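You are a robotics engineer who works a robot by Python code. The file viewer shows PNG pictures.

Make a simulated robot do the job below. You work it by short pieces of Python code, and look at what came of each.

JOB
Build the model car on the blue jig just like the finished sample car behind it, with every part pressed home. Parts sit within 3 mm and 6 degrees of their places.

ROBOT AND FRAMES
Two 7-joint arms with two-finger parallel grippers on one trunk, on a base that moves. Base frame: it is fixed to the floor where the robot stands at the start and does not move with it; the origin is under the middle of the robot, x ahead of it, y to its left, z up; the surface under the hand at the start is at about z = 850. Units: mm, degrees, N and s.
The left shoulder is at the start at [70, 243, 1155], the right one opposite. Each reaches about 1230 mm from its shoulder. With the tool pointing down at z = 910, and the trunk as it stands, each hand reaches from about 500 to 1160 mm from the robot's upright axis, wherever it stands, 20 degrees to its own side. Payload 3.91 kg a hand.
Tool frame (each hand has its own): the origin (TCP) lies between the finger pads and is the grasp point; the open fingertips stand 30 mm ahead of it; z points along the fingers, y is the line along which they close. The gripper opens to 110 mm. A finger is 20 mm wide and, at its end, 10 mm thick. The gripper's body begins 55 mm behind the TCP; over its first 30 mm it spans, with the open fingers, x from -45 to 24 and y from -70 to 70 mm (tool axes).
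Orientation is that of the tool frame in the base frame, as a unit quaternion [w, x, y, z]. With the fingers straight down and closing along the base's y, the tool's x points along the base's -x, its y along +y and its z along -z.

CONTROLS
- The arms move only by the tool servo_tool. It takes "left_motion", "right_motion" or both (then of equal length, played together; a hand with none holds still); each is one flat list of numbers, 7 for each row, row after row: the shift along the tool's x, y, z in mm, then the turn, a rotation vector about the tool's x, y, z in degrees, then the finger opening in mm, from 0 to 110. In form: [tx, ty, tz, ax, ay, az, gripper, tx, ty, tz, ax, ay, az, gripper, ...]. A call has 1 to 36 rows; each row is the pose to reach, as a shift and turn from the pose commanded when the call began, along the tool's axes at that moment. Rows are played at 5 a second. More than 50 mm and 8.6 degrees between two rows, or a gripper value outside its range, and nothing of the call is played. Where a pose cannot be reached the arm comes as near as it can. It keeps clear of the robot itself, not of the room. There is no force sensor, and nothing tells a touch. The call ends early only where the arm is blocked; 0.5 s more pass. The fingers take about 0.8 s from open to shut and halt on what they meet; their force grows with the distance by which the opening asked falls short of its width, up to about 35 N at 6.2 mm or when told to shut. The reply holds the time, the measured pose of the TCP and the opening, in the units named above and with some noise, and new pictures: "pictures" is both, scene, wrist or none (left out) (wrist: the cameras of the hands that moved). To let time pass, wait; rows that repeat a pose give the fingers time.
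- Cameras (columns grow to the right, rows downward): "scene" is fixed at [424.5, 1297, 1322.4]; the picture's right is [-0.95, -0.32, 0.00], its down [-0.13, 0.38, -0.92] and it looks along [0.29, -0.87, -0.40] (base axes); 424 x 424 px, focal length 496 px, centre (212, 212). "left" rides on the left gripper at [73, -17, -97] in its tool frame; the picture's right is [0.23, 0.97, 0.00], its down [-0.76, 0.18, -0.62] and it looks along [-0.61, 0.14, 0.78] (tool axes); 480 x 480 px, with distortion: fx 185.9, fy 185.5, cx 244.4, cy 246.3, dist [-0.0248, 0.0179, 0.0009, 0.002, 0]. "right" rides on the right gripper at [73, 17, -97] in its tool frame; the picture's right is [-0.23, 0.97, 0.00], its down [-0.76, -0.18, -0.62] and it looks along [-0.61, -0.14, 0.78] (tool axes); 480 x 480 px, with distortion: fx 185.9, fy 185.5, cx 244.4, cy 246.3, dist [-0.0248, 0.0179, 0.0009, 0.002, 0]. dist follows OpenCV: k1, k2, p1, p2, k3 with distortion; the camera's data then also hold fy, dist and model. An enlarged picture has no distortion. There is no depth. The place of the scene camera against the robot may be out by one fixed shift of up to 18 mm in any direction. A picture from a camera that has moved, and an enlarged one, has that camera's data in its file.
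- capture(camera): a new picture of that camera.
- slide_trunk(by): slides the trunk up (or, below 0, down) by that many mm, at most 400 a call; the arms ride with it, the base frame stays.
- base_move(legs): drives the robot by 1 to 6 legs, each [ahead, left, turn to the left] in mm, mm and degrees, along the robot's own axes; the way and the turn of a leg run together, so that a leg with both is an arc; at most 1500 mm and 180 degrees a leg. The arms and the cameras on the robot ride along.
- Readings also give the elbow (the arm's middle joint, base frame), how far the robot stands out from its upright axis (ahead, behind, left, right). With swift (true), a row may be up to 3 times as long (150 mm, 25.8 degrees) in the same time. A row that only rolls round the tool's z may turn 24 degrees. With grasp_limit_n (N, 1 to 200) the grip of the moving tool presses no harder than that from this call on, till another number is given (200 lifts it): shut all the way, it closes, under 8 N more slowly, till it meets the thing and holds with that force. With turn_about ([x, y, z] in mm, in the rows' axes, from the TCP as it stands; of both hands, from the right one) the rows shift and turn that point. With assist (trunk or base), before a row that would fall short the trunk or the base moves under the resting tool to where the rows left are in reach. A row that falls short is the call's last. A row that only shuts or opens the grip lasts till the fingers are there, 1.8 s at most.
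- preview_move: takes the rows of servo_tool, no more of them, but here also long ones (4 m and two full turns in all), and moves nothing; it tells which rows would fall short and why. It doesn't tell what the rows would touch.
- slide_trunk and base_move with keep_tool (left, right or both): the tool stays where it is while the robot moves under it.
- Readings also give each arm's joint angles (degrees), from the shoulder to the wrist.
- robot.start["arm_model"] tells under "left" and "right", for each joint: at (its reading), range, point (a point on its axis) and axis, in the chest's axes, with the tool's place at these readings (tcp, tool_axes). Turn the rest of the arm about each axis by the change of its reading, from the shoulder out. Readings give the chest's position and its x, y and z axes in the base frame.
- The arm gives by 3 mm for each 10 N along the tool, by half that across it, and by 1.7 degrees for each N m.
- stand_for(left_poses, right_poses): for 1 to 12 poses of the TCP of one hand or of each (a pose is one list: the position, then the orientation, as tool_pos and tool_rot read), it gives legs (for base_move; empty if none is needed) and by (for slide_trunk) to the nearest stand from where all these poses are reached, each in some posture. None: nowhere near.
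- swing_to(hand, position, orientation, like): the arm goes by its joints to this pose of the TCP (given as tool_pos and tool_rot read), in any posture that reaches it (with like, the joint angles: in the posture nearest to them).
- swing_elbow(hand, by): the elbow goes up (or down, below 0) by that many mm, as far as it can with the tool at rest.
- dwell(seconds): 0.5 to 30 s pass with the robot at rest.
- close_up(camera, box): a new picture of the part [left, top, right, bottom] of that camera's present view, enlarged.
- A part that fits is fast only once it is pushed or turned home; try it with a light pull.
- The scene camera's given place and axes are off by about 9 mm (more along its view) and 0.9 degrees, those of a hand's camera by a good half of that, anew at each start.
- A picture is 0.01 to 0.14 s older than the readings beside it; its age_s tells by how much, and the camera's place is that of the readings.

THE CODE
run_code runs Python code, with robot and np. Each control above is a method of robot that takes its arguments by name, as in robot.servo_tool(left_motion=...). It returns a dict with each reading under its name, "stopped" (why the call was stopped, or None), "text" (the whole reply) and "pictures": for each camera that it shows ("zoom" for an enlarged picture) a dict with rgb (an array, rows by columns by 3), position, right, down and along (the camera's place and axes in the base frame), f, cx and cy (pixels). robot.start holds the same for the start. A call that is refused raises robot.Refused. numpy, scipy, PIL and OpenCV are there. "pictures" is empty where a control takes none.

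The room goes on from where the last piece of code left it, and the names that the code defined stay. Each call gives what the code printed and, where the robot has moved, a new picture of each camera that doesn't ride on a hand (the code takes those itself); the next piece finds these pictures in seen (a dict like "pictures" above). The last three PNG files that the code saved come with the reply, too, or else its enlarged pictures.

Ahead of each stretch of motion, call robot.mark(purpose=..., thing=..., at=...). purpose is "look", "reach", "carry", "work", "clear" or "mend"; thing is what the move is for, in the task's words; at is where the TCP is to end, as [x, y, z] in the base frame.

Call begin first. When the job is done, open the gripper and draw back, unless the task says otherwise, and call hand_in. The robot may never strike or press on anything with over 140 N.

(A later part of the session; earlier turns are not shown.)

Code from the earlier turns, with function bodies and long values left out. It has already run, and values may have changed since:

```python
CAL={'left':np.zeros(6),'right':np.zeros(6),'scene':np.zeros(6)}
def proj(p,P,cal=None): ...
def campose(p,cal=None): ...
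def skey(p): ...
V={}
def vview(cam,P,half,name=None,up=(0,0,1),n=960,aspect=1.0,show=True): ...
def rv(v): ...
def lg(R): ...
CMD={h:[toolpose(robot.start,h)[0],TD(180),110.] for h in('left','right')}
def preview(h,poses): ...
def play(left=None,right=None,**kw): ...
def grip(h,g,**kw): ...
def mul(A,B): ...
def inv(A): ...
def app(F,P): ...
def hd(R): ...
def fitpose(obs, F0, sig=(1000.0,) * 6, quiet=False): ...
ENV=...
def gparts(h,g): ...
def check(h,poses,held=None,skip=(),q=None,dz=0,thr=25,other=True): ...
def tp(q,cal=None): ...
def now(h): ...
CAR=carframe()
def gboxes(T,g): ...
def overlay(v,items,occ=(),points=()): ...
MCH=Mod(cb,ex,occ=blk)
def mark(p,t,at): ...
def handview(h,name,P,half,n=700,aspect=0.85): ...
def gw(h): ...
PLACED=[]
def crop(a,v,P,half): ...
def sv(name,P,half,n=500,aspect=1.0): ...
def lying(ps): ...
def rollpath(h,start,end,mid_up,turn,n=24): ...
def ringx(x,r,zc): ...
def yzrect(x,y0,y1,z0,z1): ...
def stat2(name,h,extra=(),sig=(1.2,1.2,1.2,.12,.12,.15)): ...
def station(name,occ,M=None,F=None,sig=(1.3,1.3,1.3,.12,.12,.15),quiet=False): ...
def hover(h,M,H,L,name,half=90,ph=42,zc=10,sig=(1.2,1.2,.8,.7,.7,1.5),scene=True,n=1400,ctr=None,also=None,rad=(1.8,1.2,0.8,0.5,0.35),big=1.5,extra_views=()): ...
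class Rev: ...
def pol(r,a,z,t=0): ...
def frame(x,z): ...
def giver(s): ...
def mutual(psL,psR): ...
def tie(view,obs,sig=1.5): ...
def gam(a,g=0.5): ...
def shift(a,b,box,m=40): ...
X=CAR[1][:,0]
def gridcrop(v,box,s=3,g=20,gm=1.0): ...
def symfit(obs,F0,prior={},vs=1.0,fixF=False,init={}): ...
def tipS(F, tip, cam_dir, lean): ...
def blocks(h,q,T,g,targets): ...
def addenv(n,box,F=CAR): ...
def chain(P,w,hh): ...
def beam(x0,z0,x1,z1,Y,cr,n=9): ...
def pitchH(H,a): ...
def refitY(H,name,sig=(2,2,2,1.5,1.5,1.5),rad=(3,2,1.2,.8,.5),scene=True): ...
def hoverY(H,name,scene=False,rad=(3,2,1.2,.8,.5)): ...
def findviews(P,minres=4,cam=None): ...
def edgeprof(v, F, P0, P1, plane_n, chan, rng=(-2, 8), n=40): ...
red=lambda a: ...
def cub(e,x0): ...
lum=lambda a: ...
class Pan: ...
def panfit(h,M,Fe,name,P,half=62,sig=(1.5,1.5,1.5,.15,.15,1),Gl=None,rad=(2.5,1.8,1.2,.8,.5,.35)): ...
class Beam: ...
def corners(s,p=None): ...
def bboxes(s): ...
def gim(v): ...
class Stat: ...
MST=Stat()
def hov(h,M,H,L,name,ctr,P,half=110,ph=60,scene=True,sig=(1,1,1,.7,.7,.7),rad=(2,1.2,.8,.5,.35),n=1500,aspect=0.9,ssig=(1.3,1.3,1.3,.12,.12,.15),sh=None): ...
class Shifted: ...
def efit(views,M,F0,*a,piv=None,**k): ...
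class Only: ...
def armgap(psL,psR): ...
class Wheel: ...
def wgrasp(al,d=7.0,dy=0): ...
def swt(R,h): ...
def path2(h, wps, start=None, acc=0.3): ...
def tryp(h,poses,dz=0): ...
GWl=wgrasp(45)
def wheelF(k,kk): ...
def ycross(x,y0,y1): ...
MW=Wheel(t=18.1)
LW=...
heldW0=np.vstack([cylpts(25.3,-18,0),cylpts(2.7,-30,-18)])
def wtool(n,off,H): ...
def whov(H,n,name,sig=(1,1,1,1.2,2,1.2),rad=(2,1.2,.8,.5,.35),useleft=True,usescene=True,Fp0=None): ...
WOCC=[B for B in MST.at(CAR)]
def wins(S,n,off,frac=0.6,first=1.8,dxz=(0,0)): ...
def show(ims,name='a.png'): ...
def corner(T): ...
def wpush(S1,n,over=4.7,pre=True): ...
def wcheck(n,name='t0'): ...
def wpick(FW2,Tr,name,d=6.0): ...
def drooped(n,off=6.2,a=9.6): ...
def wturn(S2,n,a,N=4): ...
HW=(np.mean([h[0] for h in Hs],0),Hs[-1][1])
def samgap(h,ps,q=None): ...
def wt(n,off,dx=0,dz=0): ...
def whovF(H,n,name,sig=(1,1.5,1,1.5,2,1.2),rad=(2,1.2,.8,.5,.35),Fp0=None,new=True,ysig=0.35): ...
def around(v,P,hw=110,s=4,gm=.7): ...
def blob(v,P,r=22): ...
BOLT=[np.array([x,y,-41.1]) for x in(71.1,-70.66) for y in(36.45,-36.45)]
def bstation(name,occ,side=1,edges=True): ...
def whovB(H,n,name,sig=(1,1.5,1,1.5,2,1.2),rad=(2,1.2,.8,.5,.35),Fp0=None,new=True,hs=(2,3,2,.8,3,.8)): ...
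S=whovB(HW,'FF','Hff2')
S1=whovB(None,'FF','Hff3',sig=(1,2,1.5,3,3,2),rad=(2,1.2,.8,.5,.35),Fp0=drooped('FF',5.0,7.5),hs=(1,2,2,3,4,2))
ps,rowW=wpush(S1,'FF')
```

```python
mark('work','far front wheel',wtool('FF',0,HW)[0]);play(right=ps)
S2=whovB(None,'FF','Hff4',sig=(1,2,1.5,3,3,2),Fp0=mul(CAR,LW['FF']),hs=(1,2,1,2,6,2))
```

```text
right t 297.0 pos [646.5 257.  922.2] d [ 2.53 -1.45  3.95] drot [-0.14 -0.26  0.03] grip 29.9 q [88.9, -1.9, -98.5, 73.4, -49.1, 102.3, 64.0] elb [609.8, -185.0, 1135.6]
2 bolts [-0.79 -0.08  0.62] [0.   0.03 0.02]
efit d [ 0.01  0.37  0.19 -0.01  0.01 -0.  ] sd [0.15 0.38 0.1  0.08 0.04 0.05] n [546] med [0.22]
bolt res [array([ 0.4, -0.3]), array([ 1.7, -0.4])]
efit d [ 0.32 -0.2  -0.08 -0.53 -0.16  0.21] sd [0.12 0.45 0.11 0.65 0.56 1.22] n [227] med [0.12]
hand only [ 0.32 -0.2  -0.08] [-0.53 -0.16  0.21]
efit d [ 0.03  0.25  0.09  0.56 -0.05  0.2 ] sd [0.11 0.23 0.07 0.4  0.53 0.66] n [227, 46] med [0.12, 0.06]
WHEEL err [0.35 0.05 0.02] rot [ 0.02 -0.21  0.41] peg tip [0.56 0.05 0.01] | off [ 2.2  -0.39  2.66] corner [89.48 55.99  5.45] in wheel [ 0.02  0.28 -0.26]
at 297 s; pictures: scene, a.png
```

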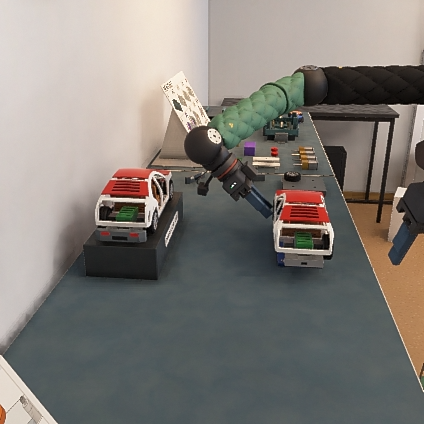

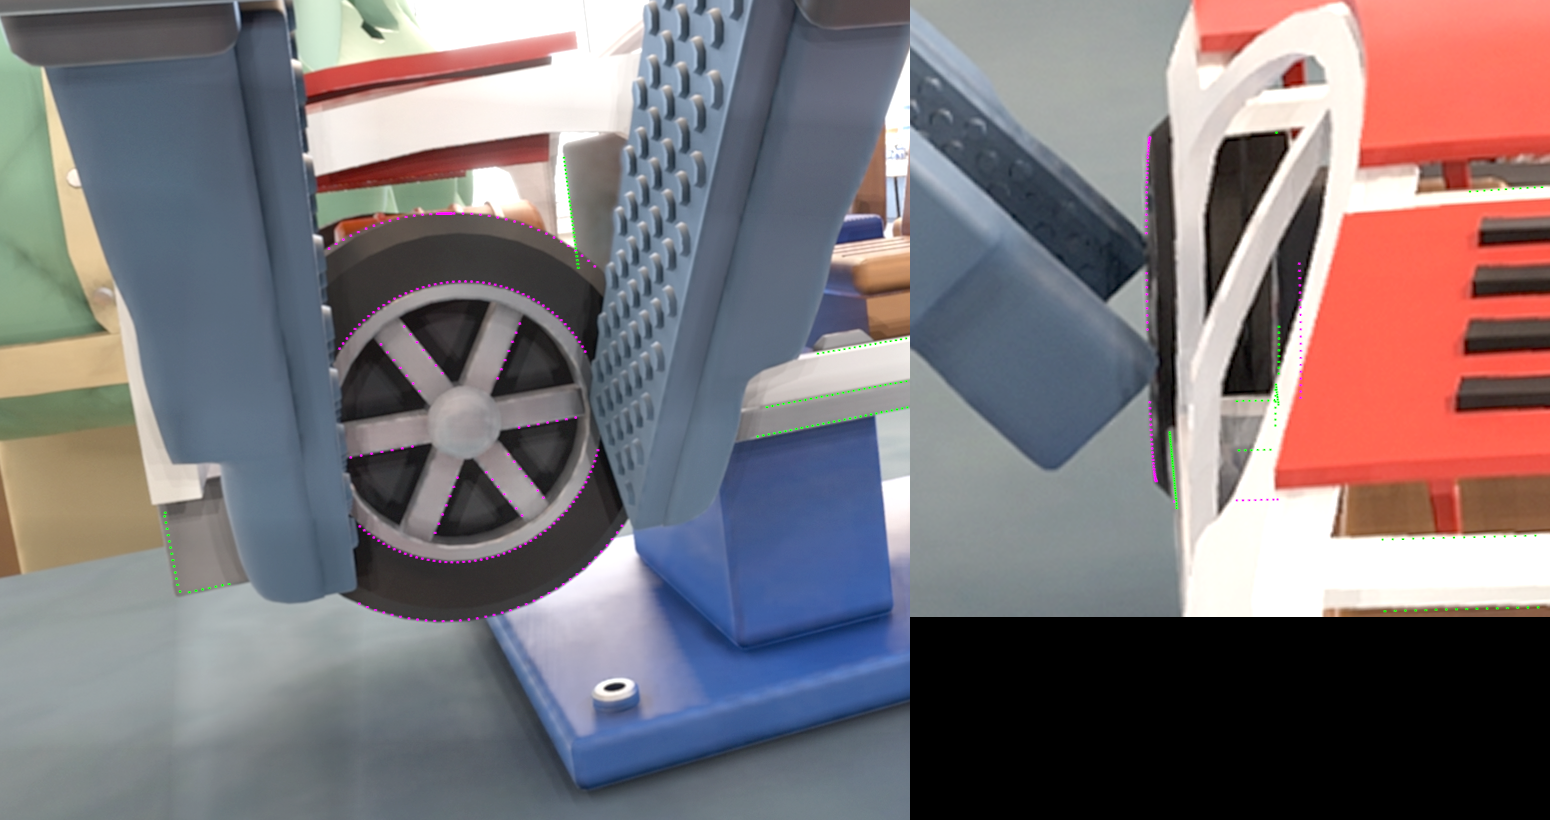

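```python
PLACED.append((MW,LW['FF']));Fp=mul(CAR,LW['FF']);ENV['wFF']=(app(Fp,[0,0,-9]),Fp[1],np.array([23,23,9.]))
FW=wheelF('w1',4);GW=mul(FW,GWl);c=CMD['right'];ax=CAR[1]@LW['FF'][1][:,2]
offR=np.array([-1.2,-1.9,1.5])
psR=path2('right',[dict(p=c[0]+ax*20+[0,0,5],v=14,r=10),dict(p=c[0]+ax*24+X*60+[0,0,25],v=35,r=30),dict(p=GW[0]-60*GW[1][:,2]+[0,20,25],R=GW[1],g=58,r=30),dict(p=GW[0]-24*GW[1][:,2]-offR,v=25)])
check('right',psR,thr=14);print(samgap('right',psR));print(preview('right',psR));print([round(swt(R,'right')[1]) for p,R,g in psR])
```

```text
right 22 rows; ik err 0.2 q end [ 73.  63. -84. 127. -92.  43. -13.] {'fing-chplate': (5.3, 0), 'fing-cage40': (5.2, 0), 'fing-cage91': (10.1, 0), 'fing-cage92': (6.3, 0), 'fing-w1': (10.4, 21), 'fing-wFF': (4.4, 0)}
{'fing': (133.0, 2), 'palm': (98.4, 3), 'cam': (25.8, 2), 'wrist': (39.1, 1), 'arm': (45.2, 1)}
every row is in reach
[13, 13, 13, 13, 15, 19, 24, 28, 32, 36, 41, 45, 49, 53, 58, 62, 66, 70, 72, 73, 73, 73]
at 297 s; pictures: scene
```

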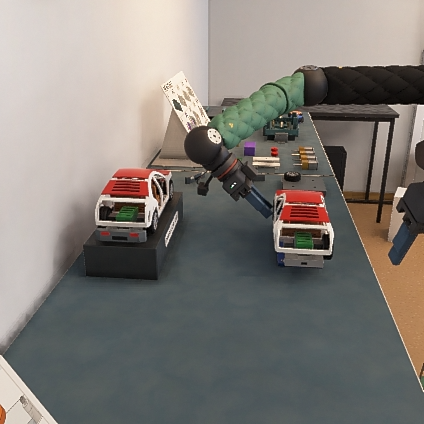

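```python
mark('reach','far rear wheel',GW[0]);play(right=psR)
FW2,Tr,b=panfit('right',MW,FW,'Gw1',[0,0,-5],half=60,Gl=GWl,sig=(2,2,2,.1,.1,2),rad=(3,2,1.2,.8,.5,.35));show([gam(b,.7),wcheck('FF')])
```

```text
right t 301.8 pos [ 626.6 -146.   919.5] d [-0.6  -2.31  0.95] drot [-0.03  0.37 -0.06] grip 57.7 q [72.9, 63.5, -82.6, 128.2, -92.5, 43.9, -11.7] elb [334.4, -711.9, 1078.1]
efit d [ 0.   -0.68 -0.24  0.01  0.    0.05] sd [0.1  0.14 0.43 0.1  0.1  0.7 ] n [354] med [0.12]
right tool - grasp (tool axes) [ -0.27  -0.8  -23.64] rot [0.07 0.04 0.28]
efit d [-0.   -0.59 -0.04 -0.45 -0.   -1.2 ] sd [0.01 0.3  2.   0.51 0.01 0.78] n [56] med [0.14]
at 302 s; pictures: scene, a.png
```

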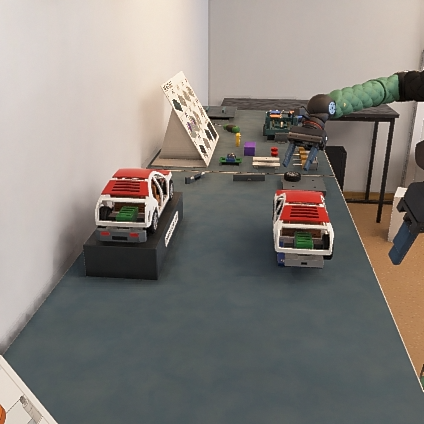

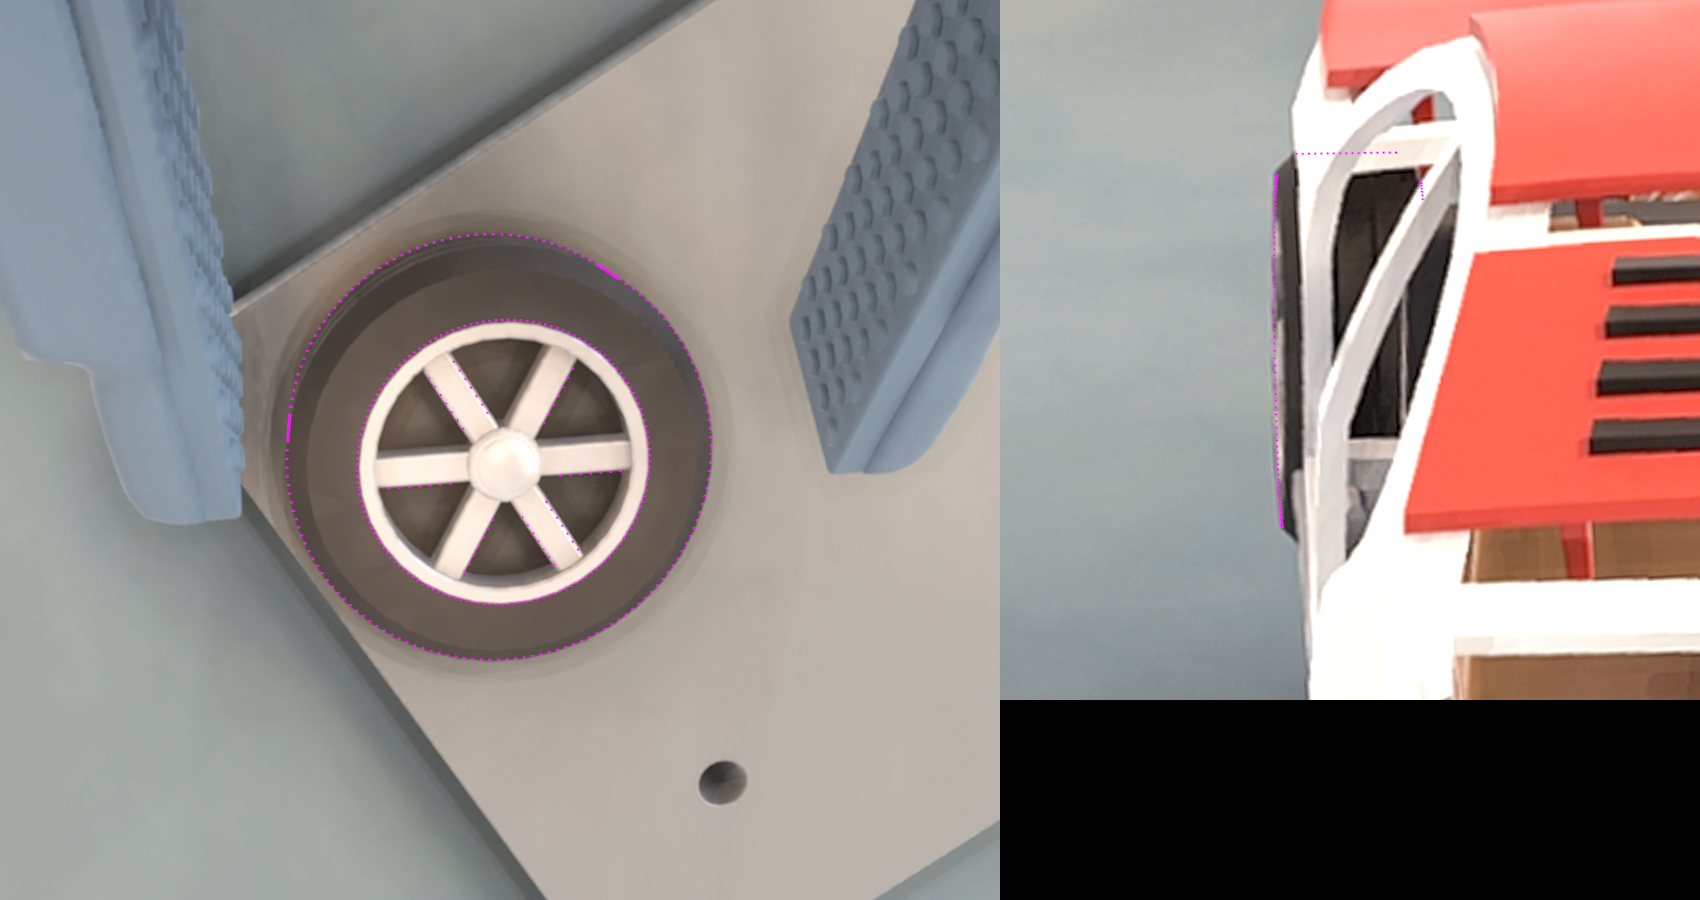

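```python
ims=[]
for k,nm in(('bumpR','W1bR'),('bumpF','W1bF')):
    print(k,ENV[k][0],hd(ENV[k][1]),ENV[k][2])
    try:vview('right',ENV[k][0],70,nm,n=950,aspect=0.7,show=False);ims.append(gam(V[nm]['rgb'],.7))
    except Exception as e:print(e)
ENV.pop('w1');HW=wpick(FW2,Tr,'far rear wheel',d=5.3);print(HW)
show(ims,'b.png')
```

```text
bumpR [770. -95. 864.] 20.0 [51. 15. 13.]
bumpF [925. -50. 864.] 80.0 [51. 15. 13.]
right t 302.7 pos [ 631.1 -130.4  905.7] d [-1.91 -2.61  1.97] drot [-0.28 -0.12 -0.26] grip 57.7 q [72.1, 61.4, -83.2, 127.6, -96.0, 43.4, -9.7] elb [346.6, -699.8, 1067.3]
efit d [ 0.8   1.33 -0.2  -0.01 -0.   -0.02] sd [0.1  0.11 0.42 0.1  0.1  0.61] n [356] med [0.15]
right tool - grasp (tool axes) [ 0.08 -0.47 -1.36] rot [-0.44 -0.25 -0.28]
corner in wheel [ 0.19  1.02 -4.34]
right t 303.9 pos [ 632.2 -129.1  905.6] d [-1.3  -2.23  2.83] drot [ 0.12  0.12 -0.14] grip 49.1 q [71.9, 61.2, -83.1, 127.3, -95.7, 43.3, -9.9] elb [347.4, -698.2, 1067.5]
efit d [ 0.28 -0.17  0.12 -0.07 -0.04 -0.03] sd [0.09 0.1  0.43 0.28 0.29 0.59] n [332] med [0.14]
right tool - grasp (tool axes) [0.86 0.08 0.32] rot [-0.19 -0.05 -0.14]
corner in wheel [-0.2  -0.8  -4.93]
(array([-7.08, -0.18, 25.94]), array([[ 0.  , -0.71,  0.71],
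       [-1.  ,  0.  ,  0.  ],
       [-0.  , -0.71, -0.71]]))
at 304 s; pictures: scene, a.png, b.png
```

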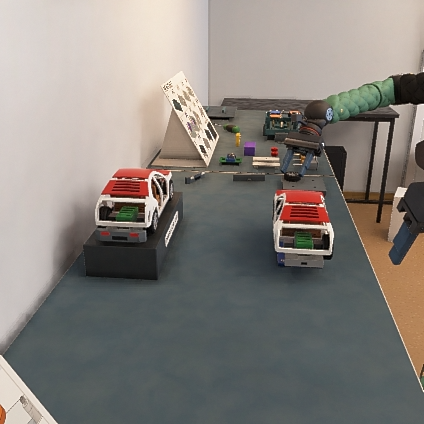

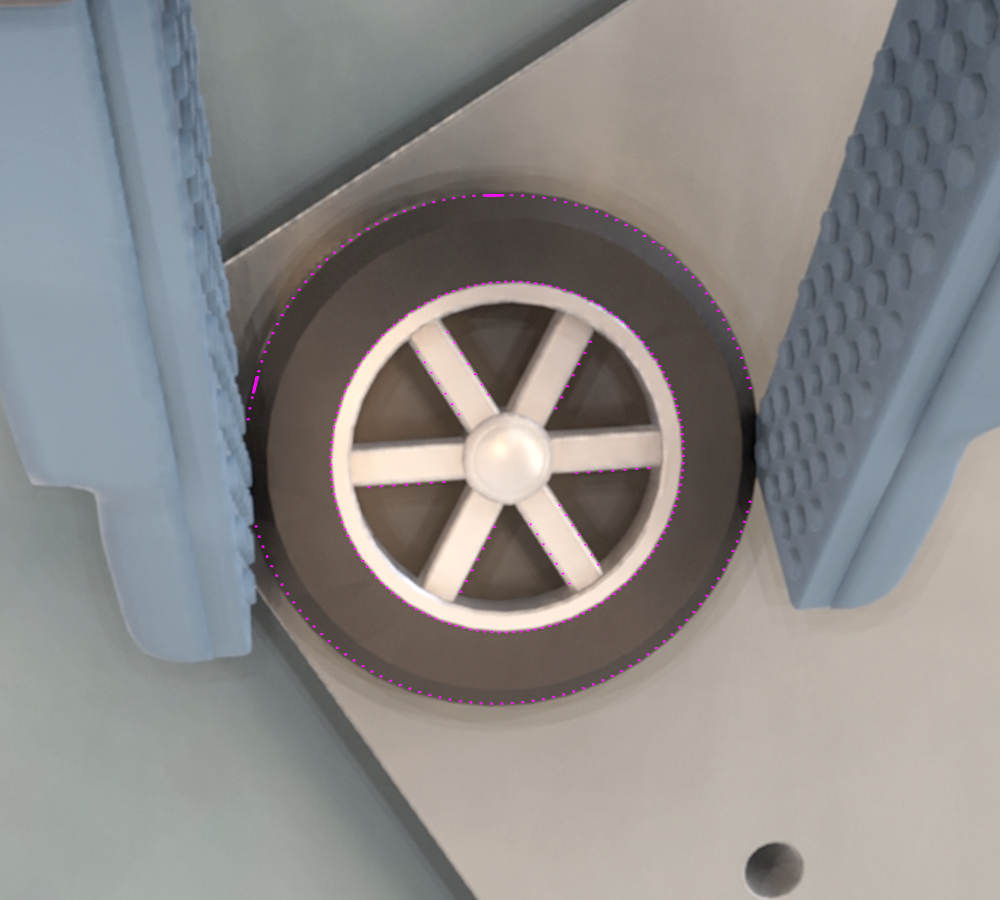

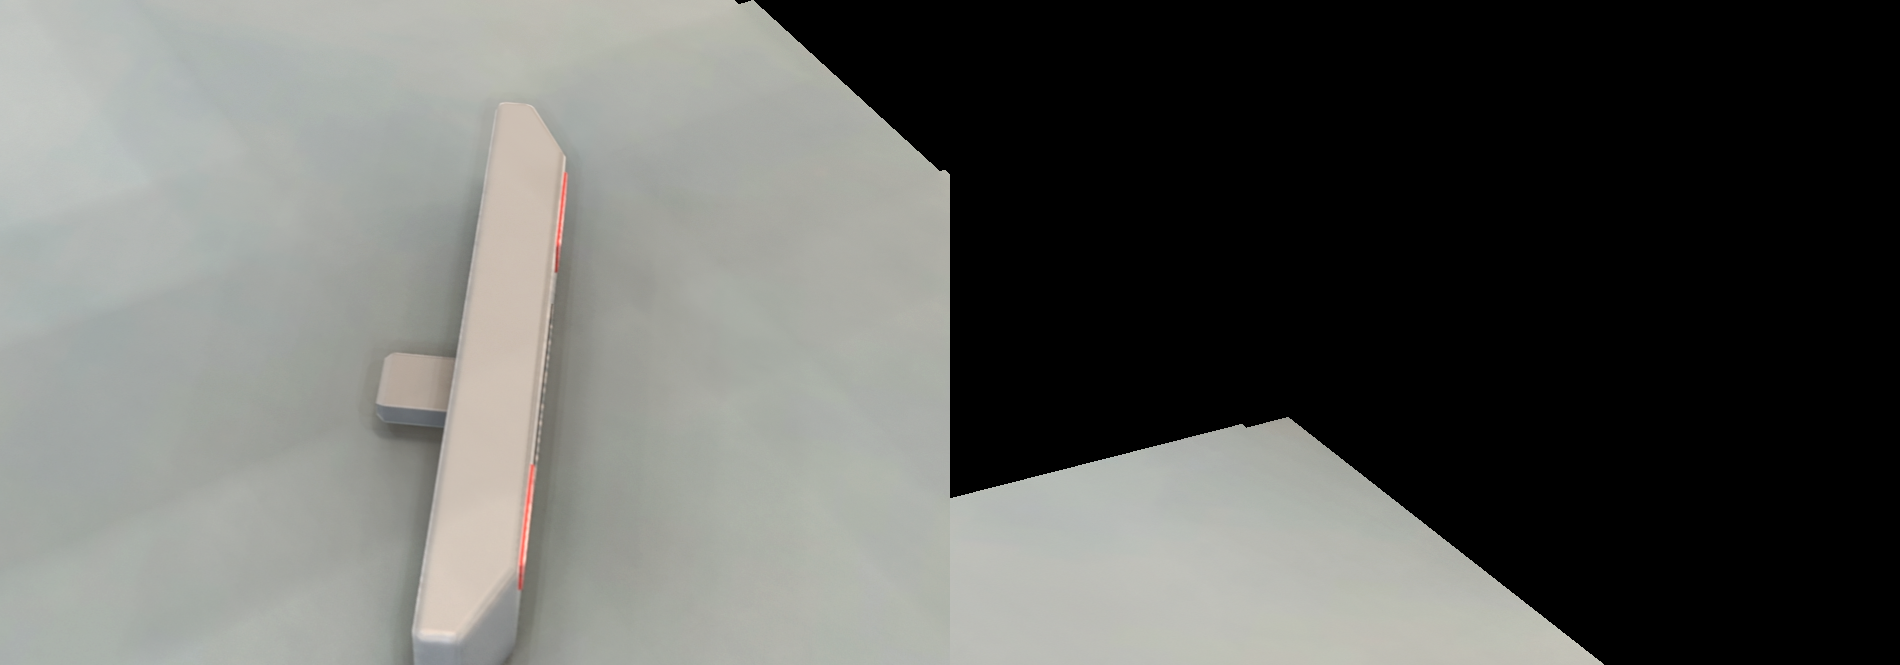

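```python
vview('right',[765,-98,865],80,'W2bR',n=1000,aspect=1.0,show=False)
held=app(HW,heldW0);c=CMD['right'];offR=np.array([-1.3,-1.6,1.3]);Th=wtool('FR',18,HW)
def mk(off,dz):return path2('right',[dict(p=c[0]+[0,0,24],v=10,r=8),dict(p=c[0]+[5,15,70],v=30,r=25),dict(p=wt('FR',off+2,250,dz),R=Th[1],r=60),dict(p=wt('FR',off,25,dz*0.6),v=40,r=25),dict(p=wt('FR',off-2,0,2),v=18,r=6),dict(p=wt('FR',18),v=10)])
for off,dz in((35,45),(35,70)):
    psR=mk(off,dz);check('right',psR,held=held,thr=6,skip=('tray','sample'));print(samgap('right',psR));print(preview('right',psR),min(armgap([tuple(CMD['left'])],psR)))
for p,R,g in psR[-14:]:print(app(inv(CAR),app(mul((p+offR,R),HW),[0,0,-30])))
sv('t0',CMD['right'][0]+[0,0,70],130,n=900)
T=now('right');show([overlay('t0',[],points=list(app(T,gparts('right',49)['cam'])[::1])),gam(V['W2bR']['rgb'],.7)])
```

```text
right 29 rows; ik err 21.5 q end [ 75. -23. -78.  48. -71. 115.  67.] {'held-chassis': (4.9, 28), 'held-cage34': (4.9, 20), 'held-cage35': (5.3, 20), 'held-cage41': (1.5, 28), 'held-cage42': (3.4, 28), 'held-cage43': (0.9, 28)}
{'fing': (121.3, 26), 'palm': (87.0, 25), 'cam': (10.6, 20), 'wrist': (20.5, 26), 'arm': (33.9, 24)}
right hand would fall short: row 26, 27, 28, 29 (row 26: joint 2 at its end (1 is at the shoulder); short by 3.0 mm and 0.0 degrees; no clear posture reaches the last pose from here; it does with the base 100.0 mm ahead and 0.0 to the left; it does with the tool turned by [10.0, 2.0, -11.0] degrees about the base axes; with assist the robot looks for a place from which the rows are in reach) 288
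right 29 rows; ik err 30.1 q end [ 80. -23. -87.  45. -62. 111.  65.] {'held-chassis': (4.9, 28), 'held-cage41': (1.5, 28), 'held-cage42': (3.4, 28), 'held-cage43': (0.9, 28)}
{'fing': (121.5, 26), 'palm': (87.9, 25), 'cam': (13.1, 24), 'wrist': (21.2, 26), 'arm': (19.6, 26)}
right hand would fall short: row 26, 27, 28, 29 (row 26: joint 2 at its end (1 is at the shoulder); short by 8.0 mm and 0.0 degrees; no clear posture reaches the last pose from here; it does with the base 100.0 mm ahead and 0.0 to the left; it does with the tool turned by [10.0, 2.0, -11.0] degrees about the base axes; with assist the robot looks for a place from which the rows are in reach) 288
[209.08  45.86  60.87]
[186.95  52.88  66.82]
[160.43  58.98  70.91]
[129.09  62.03  70.77]
[92.04 62.63 67.2 ]
[52.41 62.28 62.26]
[12.78 61.93 57.33]
[-26.79  61.58  52.41]
[-57.56  61.24  47.22]
[-72.75  60.74  37.91]
[-83.32  60.06  24.32]
[-91.91  59.18  10.54]
[-94.05  52.31   6.23]
[-94.05  44.2    5.15]
at 304 s; pictures: scene, a.png
```

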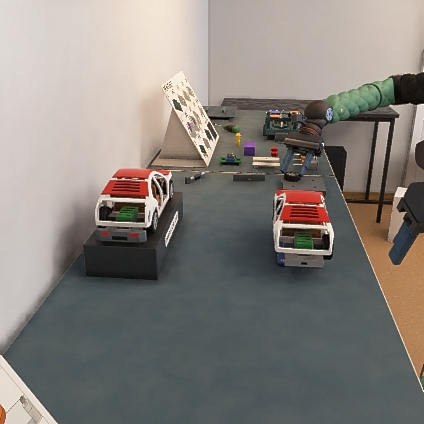

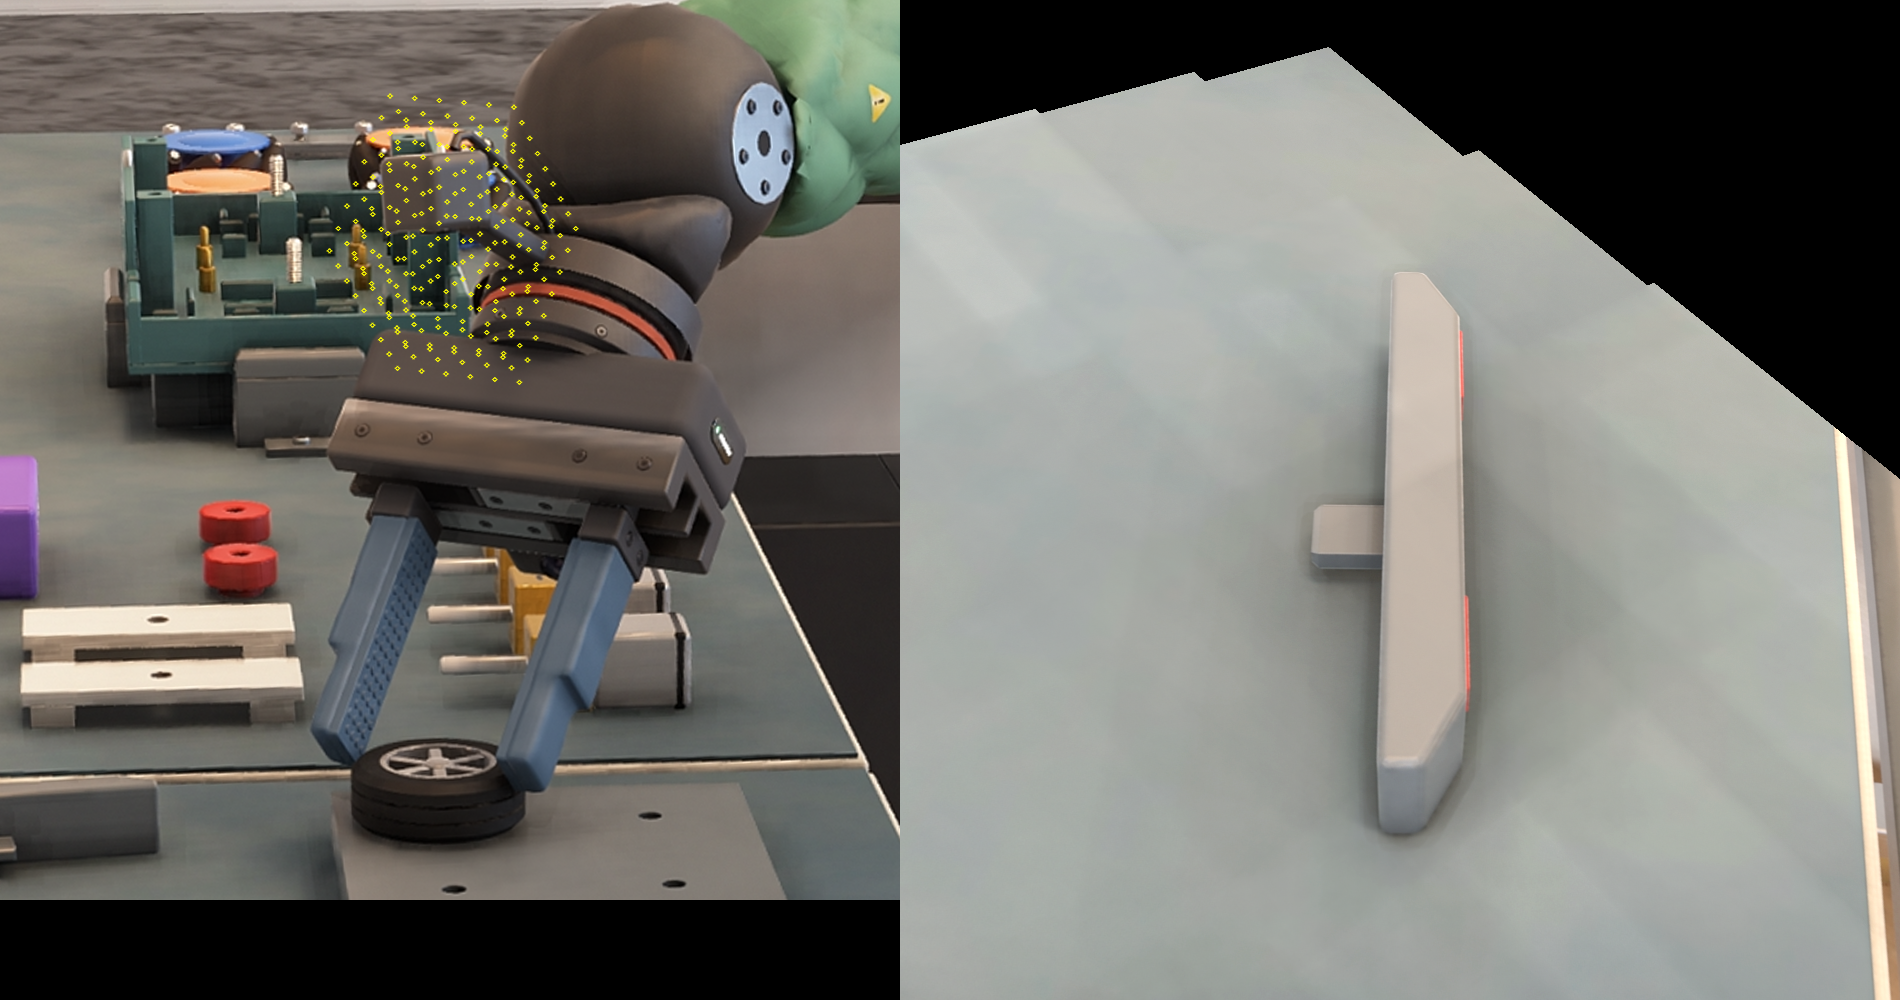

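```python
print([ (j['range']) for j in robot.start['arm_model']['right']['joints']] if 'joints' in robot.start['arm_model']['right'] else robot.start['arm_model']['right'].keys())
def wtoolp(n,off,H,ph):
    L=LW[n];return mul(mul(CAR,(L[0]+off*L[1][:,2],rv([0,ph,0])@L[1])),inv(H))
def wtp(n,off,ph,dx=0,dz=0):return wtoolp(n,off,HW,ph)[0]+X*dx+[0,0,dz]-offR
def mk(off,dz,ph,end=18):
    R=wtoolp('FR',0,HW,ph)[1]
    return path2('right',[dict(p=c[0]+[0,0,24],v=10,r=8),dict(p=c[0]+[5,15,70],v=30,r=25),dict(p=wtp('FR',off+2,ph,250,dz),R=R,r=60),dict(p=wtp('FR',off,ph,25,dz*0.6),v=40,r=25),dict(p=wtp('FR',off-2,ph,0,2),v=18,r=6),dict(p=wtp('FR',end,ph),v=10)])
for ph in(5,10,15,20,60):
    psR=mk(35,45,ph,-5);print('--',ph,swt(psR[-1][1],'right'));check('right',psR[:-3],thr=15,skip=('tray','sample','wFF'));print(samgap('right',psR));print(preview('right',psR)[:150])
```

```text
dict_keys(['at', 'range', 'point', 'axis', 'slides', 'tcp', 'tool_axes'])
-- 5 (array([-6.23, 44.82,  0.  ]), 14.906274330996112)
right 28 rows; ik err 18.9 q end [ 79. -23. -84.  45. -63. 110.  62.] {}
{'fing': (122.0, 25), 'palm': (86.5, 24), 'cam': (10.6, 20), 'wrist': (19.5, 26), 'arm': (20.6, 26)}
every row is in reach
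-- 10 (array([-2.43, 45.81,  0.  ]), 16.987187950104826)
right 28 rows; ik err 1.6 q end [ 81. -22. -90.  46. -55. 105.  56.] {}
{'fing': (121.3, 25), 'palm': (86.0, 21), 'cam': (10.6, 20), 'wrist': (17.9, 26), 'arm': (26.8, 25)}
every row is in reach
-- 15 (array([ 1.33, 46.88,  0.  ]), 19.08092639173529)
right 27 rows; ik err 0.2 q end [ 84. -21. -95.  48. -47. 100.  52.] {}
{'fing': (120.8, 25), 'palm': (85.5, 20), 'cam': (10.7, 19), 'wrist': (17.9, 25), 'arm': (24.2, 25)}
every row is in reach
-- 20 (array([ 5.05, 48.05,  0.  ]), 21.19426077434767)
right 27 rows; ik err 0.2 q end [ 83. -19. -94.  50. -47.  97.  49.] {'cam-ped': (14.0, 25)}
{'fing': (120.1, 24), 'palm': (83.3, 25), 'cam': (10.7, 19), 'wrist': (16.3, 25), 'arm': (23.3, 25)}
every row is in reach
-- 60 (array([32.61, 60.96,  0.  ]), 39.735399966966725)
right 26 rows; ik err 0.3 q end [ 74. -11. -87.  58. -36.  82.  22.] {'cam-ped': (1.4, 22)}
{'fing': (115.8, 22), 'palm': (72.2, 18), 'cam': (-0.5, 22), 'wrist': (-1.7, 24), 'arm': (1.7, 22)}
every row is in reach
at 304 s; pictures: scene
```

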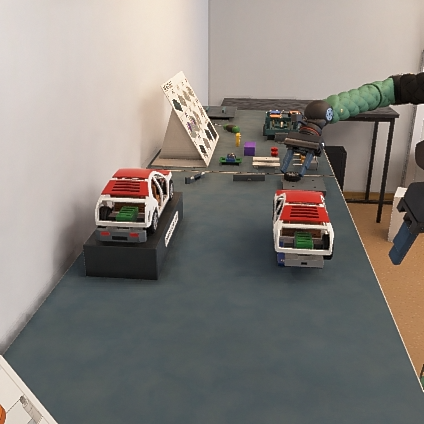

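```python
import re
base=mk(35,45,14)
def margin(off,ph):
    R=wtoolp('FR',0,HW,ph)[1];o=[]
    for dx in(0,-4,-8,-12,-16,-20,-28):
        tail=path2('right',[dict(p=wtp('FR',off,ph,dx),R=R,v=10)],start=base[-1])
        t=preview('right',base+tail);m=re.search(r'short by ([\d.]+) mm',t);o.append('ok' if 'every row' in t else (m.group(1) if m else t[:40]))
    return o
for off,ph in((18,0),(18,4),(5,0),(5,4),(-5,0),(-5,4),(18,8)):print(off,ph,margin(off,ph))
print(robot.start['arm_model']['right']['range'])
```

```text
18 0 ['ok', '2.0', '5.0', '7.0', '4.0', '3.0', '6.0']
18 4 ['ok', 'ok', 'ok', '3.0', '5.0', '5.0', '5.0']
5 0 ['ok', 'ok', 'ok', '5.0', '6.0', '4.0', '4.0']
5 4 ['ok', 'ok', 'ok', 'ok', 'ok', '5.0', '7.0']
-5 0 ['ok', 'ok', 'ok', 'ok', '4.0', '7.0', '6.0']
-5 4 ['ok', 'ok', 'ok', 'ok', 'ok', 'ok', '7.0']
18 8 ['ok', 'ok', 'ok', 'ok', 'ok', '4.0', '9.0']
[[-66.0, 170.0], [-23.0, 147.0], [-147.0, 147.0], [2.0, 144.0], [-164.0, 164.0], [-115.0, 115.0], [-172.0, 172.0]]
at 304 s; pictures: scene
```

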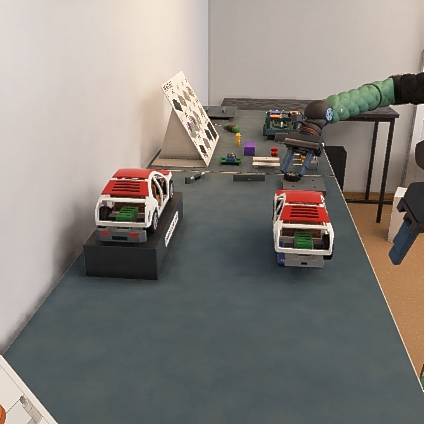

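```python
Rp=lambda ph:wtoolp('FR',0,HW,ph)[1]
psR=path2('right',[dict(p=c[0]+[0,0,24],v=10,r=8),dict(p=c[0]+[5,15,70],v=30,r=25),dict(p=wtp('FR',38,13,250,55),R=Rp(13),r=60),dict(p=wtp('FR',36,13,25,34),v=40,r=25),dict(p=wtp('FR',33,9,1,2),R=Rp(9),v=18,r=6),dict(p=wtp('FR',19,4),R=Rp(4),v=9)])
check('right',psR,held=held,thr=8,skip=('tray','sample'));print(samgap('right',psR));print(preview('right',psR),min(armgap([tuple(CMD['left'])],psR)))
for p,R,g in psR[-14:]:print(app(inv(CAR),app(mul((p+offR,R),HW),[0,0,-30])))
```

```text
right 30 rows; ik err 11.9 q end [ 84. -23. -96.  46. -51. 105.  59.] {'held-chassis': (5.9, 29), 'held-chplate': (7.5, 29), 'held-cage41': (1.7, 29), 'held-cage42': (3.6, 29), 'held-cage43': (1.9, 29)}
{'fing': (120.7, 25), 'palm': (85.6, 24), 'cam': (9.9, 20), 'wrist': (17.6, 26), 'arm': (26.1, 25)}
every row is in reach 292
[177.56  56.37  54.68]
[148.06  61.42  56.93]
[115.01  63.53  56.05]
[76.63 63.49 52.75]
[37.5  63.15 49.09]
[-1.64 62.8  45.44]
[-39.49  62.46  41.91]
[-64.65  61.98  36.83]
[-77.8   61.07  27.06]
[-88.37  59.78  13.38]
[-93.03  57.37   7.08]
[-93.48  53.17   6.28]
[-93.79  48.86   5.66]
[-94.05  45.2    5.15]
at 304 s; pictures: scene
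```

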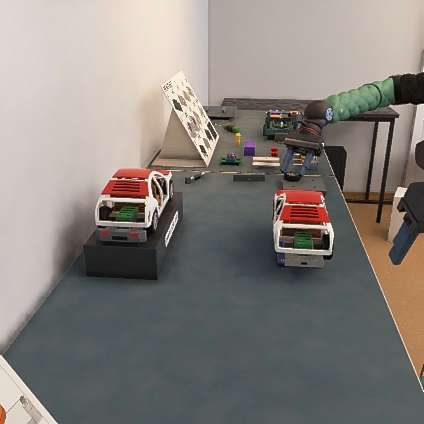

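```python
mark('carry','far rear wheel',wtoolp('FR',0,HW,4)[0]);play(right=psR)
S=whovB(HW,'FR','Hfr')
```

```text
right t 310.1 pos [620.  439.2 919.5] d [-1.6  -1.56  1.1 ] drot [ 0.02  0.27 -0.19] grip 49.1 q [86.7, -21.9, -97.9, 49.6, -47.5, 103.2, 59.4] elb [556.9, -7.1, 1121.4]
2 bolts [-1.62 -0.18  0.84] [0.   0.03 0.02]
efit d [ 0.05  0.33  0.2   0.01 -0.01 -0.  ] sd [0.13 0.25 0.08 0.07 0.04 0.05] n [707] med [0.16]
bolt res [array([-1.8, -0.9]), array([-0.5, -0.4])]
efit d [ 0.04  0.01 -0.05  0.27  0.02 -0.17] sd [0.1  0.4  0.1  0.58 0.66 0.61] n [337] med [0.12]
hand only [-0.85 18.16 -0.5 ] [ 0.14  4.05 -0.34]
efit d [ 0.28  0.98  0.17 -0.37  0.15 -0.93] sd [0.08 0.19 0.08 0.37 0.59 0.51] n [335, 123] med [0.17, 0.11]
WHEEL err [-0.57 19.14 -0.33] rot [-0.19  4.2  -1.29] peg tip [-1.24 19.15 -0.2 ] | off [-2.28 -0.99  0.79] corner [-94.81  69.41   3.89] in wheel [-0.01 -0.96 -5.93]
at 310 s; pictures: scene, a.png
```

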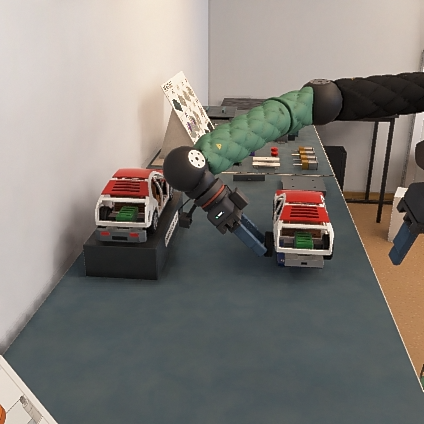

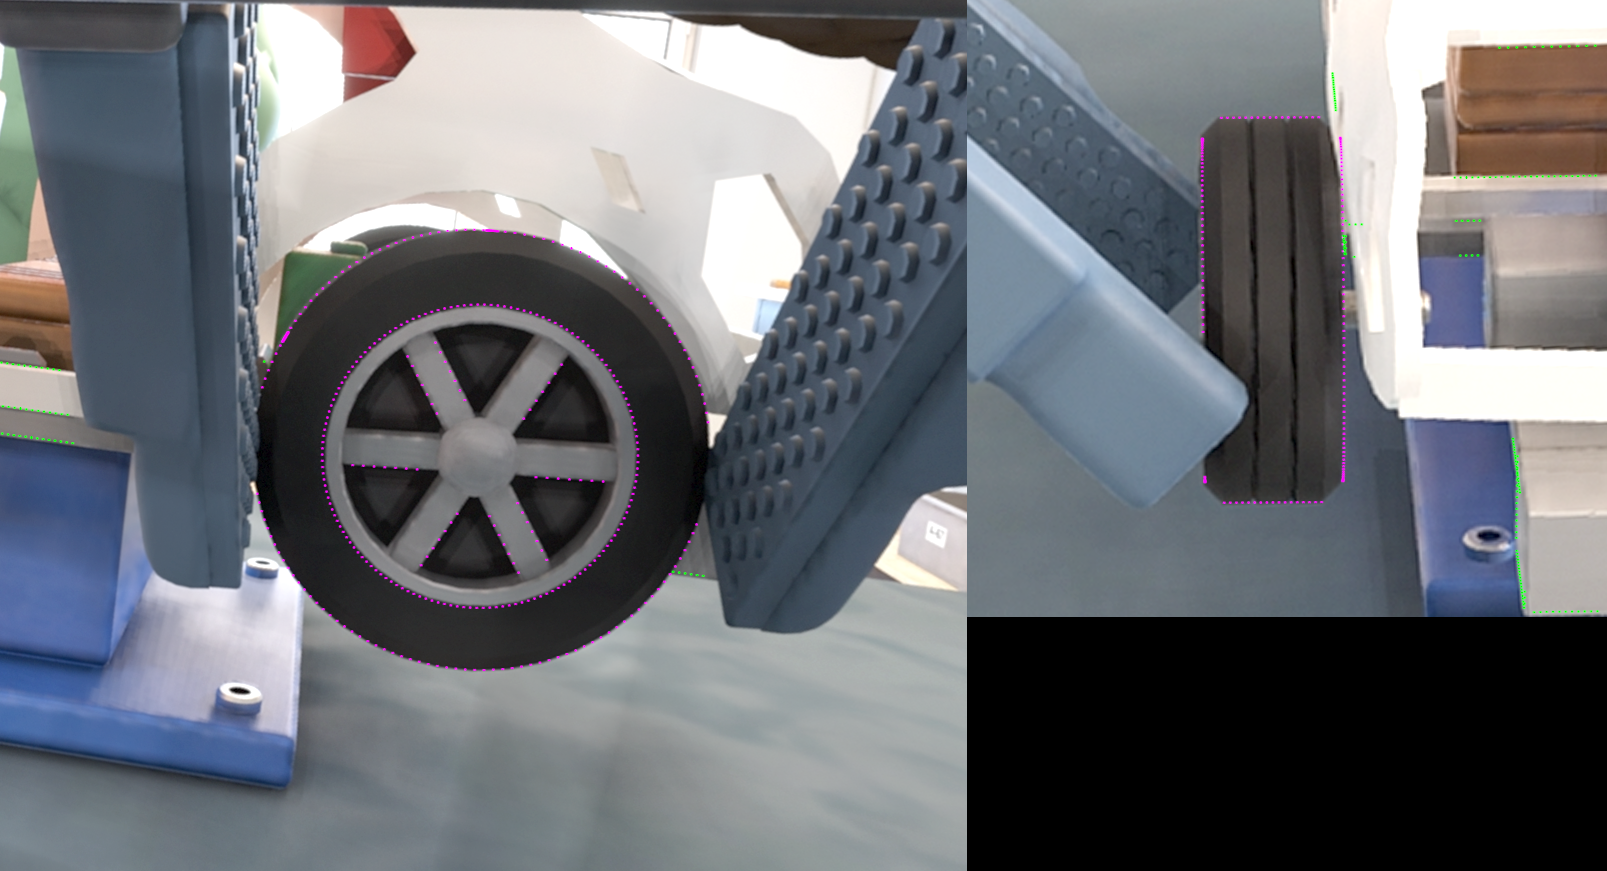

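```python
L=LW['FR'];Lp=(L[0]+[-0.85,19.1,-0.35],rv([0,4.1,-0.4])@L[1]);Fp=mul(CAR,Lp)
S.update(Lp=Lp,Fp=Fp,e=Lp[0]-L[0],r=np.array([0,2.0,-0.4]),H=mul(inv(S['T']),Fp))
ps=wins(S,'FR',4.6,first=5.0);print(len(ps),preview('right',ps))
for p,R,g in ps:print(app(inv(CAR),app(mul((p+S['T'][0]-S['c'][0],R@S['c'][1].T@S['T'][1]),S['H']),[0,0,-30])))
play(right=ps);S=whovB(HW,'FR','Hfr2')
```

```text
12 every row is in reach
[-94.98  44.67   4.85]
[-94.85  44.05   4.89]
[-94.72  43.42   4.93]
[-94.58  42.8    4.98]
[-94.45  42.17   5.02]
[-94.32  41.54   5.06]
[-94.19  40.92   5.11]
[-94.07  40.21   5.15]
[-94.06  37.91   5.15]
[-94.06  35.53   5.15]
[-94.06  33.15   5.15]
[-94.06  30.8    5.15]
right t 312.8 pos [607.1 436.6 920. ] d [-0.43 -0.65  1.22] drot [-0.02  0.33 -0.18] grip 49.1 q [87.1, -21.4, -98.4, 52.3, -47.4, 103.1, 61.9] elb [557.7, -10.8, 1124.4]
2 bolts [-2.32  0.28  0.67] [0.   0.05 0.04]
efit d [ 0.08  0.53  0.29  0.01 -0.   -0.  ] sd [0.13 0.24 0.08 0.07 0.04 0.05] n [719] med [0.19]
bolt res [array([-3., -1.]), array([-0.7, -0.3])]
efit d [ 0.   -0.27 -0.11  0.35  0.01 -0.17] sd [0.1  0.4  0.1  0.58 0.68 0.62] n [330] med [0.12]
hand only [ 0.11  3.78 -0.43] [ 0.13  1.95 -0.12]
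efit d [ 0.22  1.17  0.18 -0.57  0.1  -0.35] sd [0.08 0.07 0.08 0.35 0.63 0.2 ] n [329, 78] med [0.18, 0.08]
WHEEL err [ 0.34  4.95 -0.25] rot [-0.44  2.05 -0.48] peg tip [ 0.09  4.95 -0.02] | off [-1.85 -0.97  0.54] corner [-93.76  55.32   4.04] in wheel [-0.04 -0.91 -5.82]
at 313 s; pictures: scene, a.png
```

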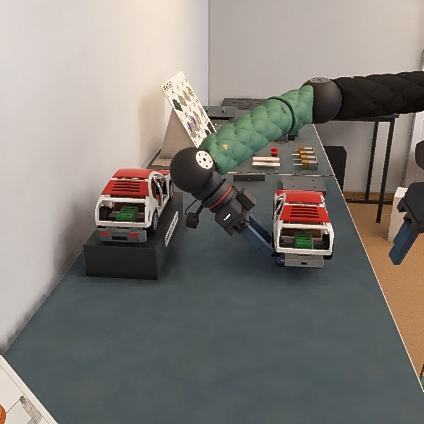

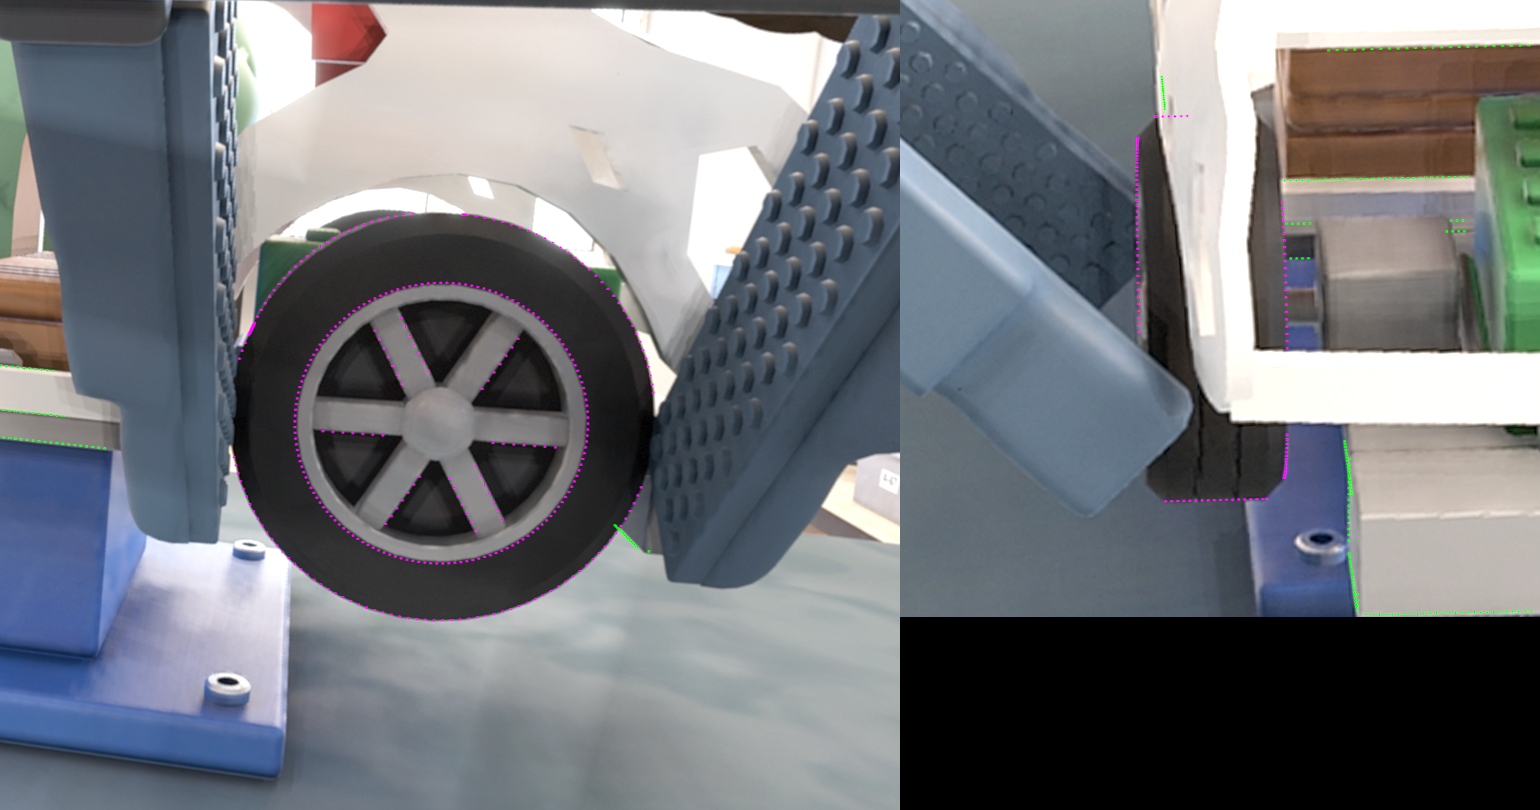

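```python
mark('work','far rear wheel',S['T'][0]);grip('right',55)
F0=drooped('FR',4.8,6.2);F0=(F0[0],F0[1]@rv([0,0,2]))
S1=whovB(None,'FR','Hfr3',sig=(1,2,1.5,3,3,2),rad=(2,1.2,.8,.5,.35),Fp0=F0,hs=(1,2,2,3,4,2))
```

```text
right t 313.6 pos [605.7 435.  921.3] d [-1.83 -2.25  2.52] drot [-0.04 -0.04 -0.04] grip 54.7 q [87.3, -21.3, -98.4, 52.7, -47.6, 102.8, 62.0] elb [560.0, -12.5, 1122.8]
2 bolts [-0.23  0.08  0.95] [0.   0.02 0.02]
efit d [ 0.06  0.47  0.22  0.01 -0.01 -0.  ] sd [0.13 0.24 0.08 0.07 0.04 0.05] n [719] med [0.19]
bolt res [array([-2.6, -0.6]), array([-0.6, -0. ])]
efit d [ 0.3  -0.54 -0.04 -0.64  0.4  -0.23] sd [0.11 0.41 0.11 0.74 0.84 0.8 ] n [336] med [0.13]
hand only [ 0.3   4.26 -3.01] [-6.84  2.41 -0.33]
efit d [0.03 0.57 0.09 0.27 0.16 0.07] sd [0.08 0.1  0.08 0.39 0.83 0.37] n [339, 66] med [0.15, 0.1]
WHEEL err [ 0.33  4.83 -2.93] rot [-6.57  2.57 -0.24] peg tip [0.28 5.03 0.51] | off [-2.49 -1.62  0.8 ] corner [-93.22  54.62   4.16] in wheel [-0.46  1.21 -6.59]
at 314 s; pictures: scene, a.png
```

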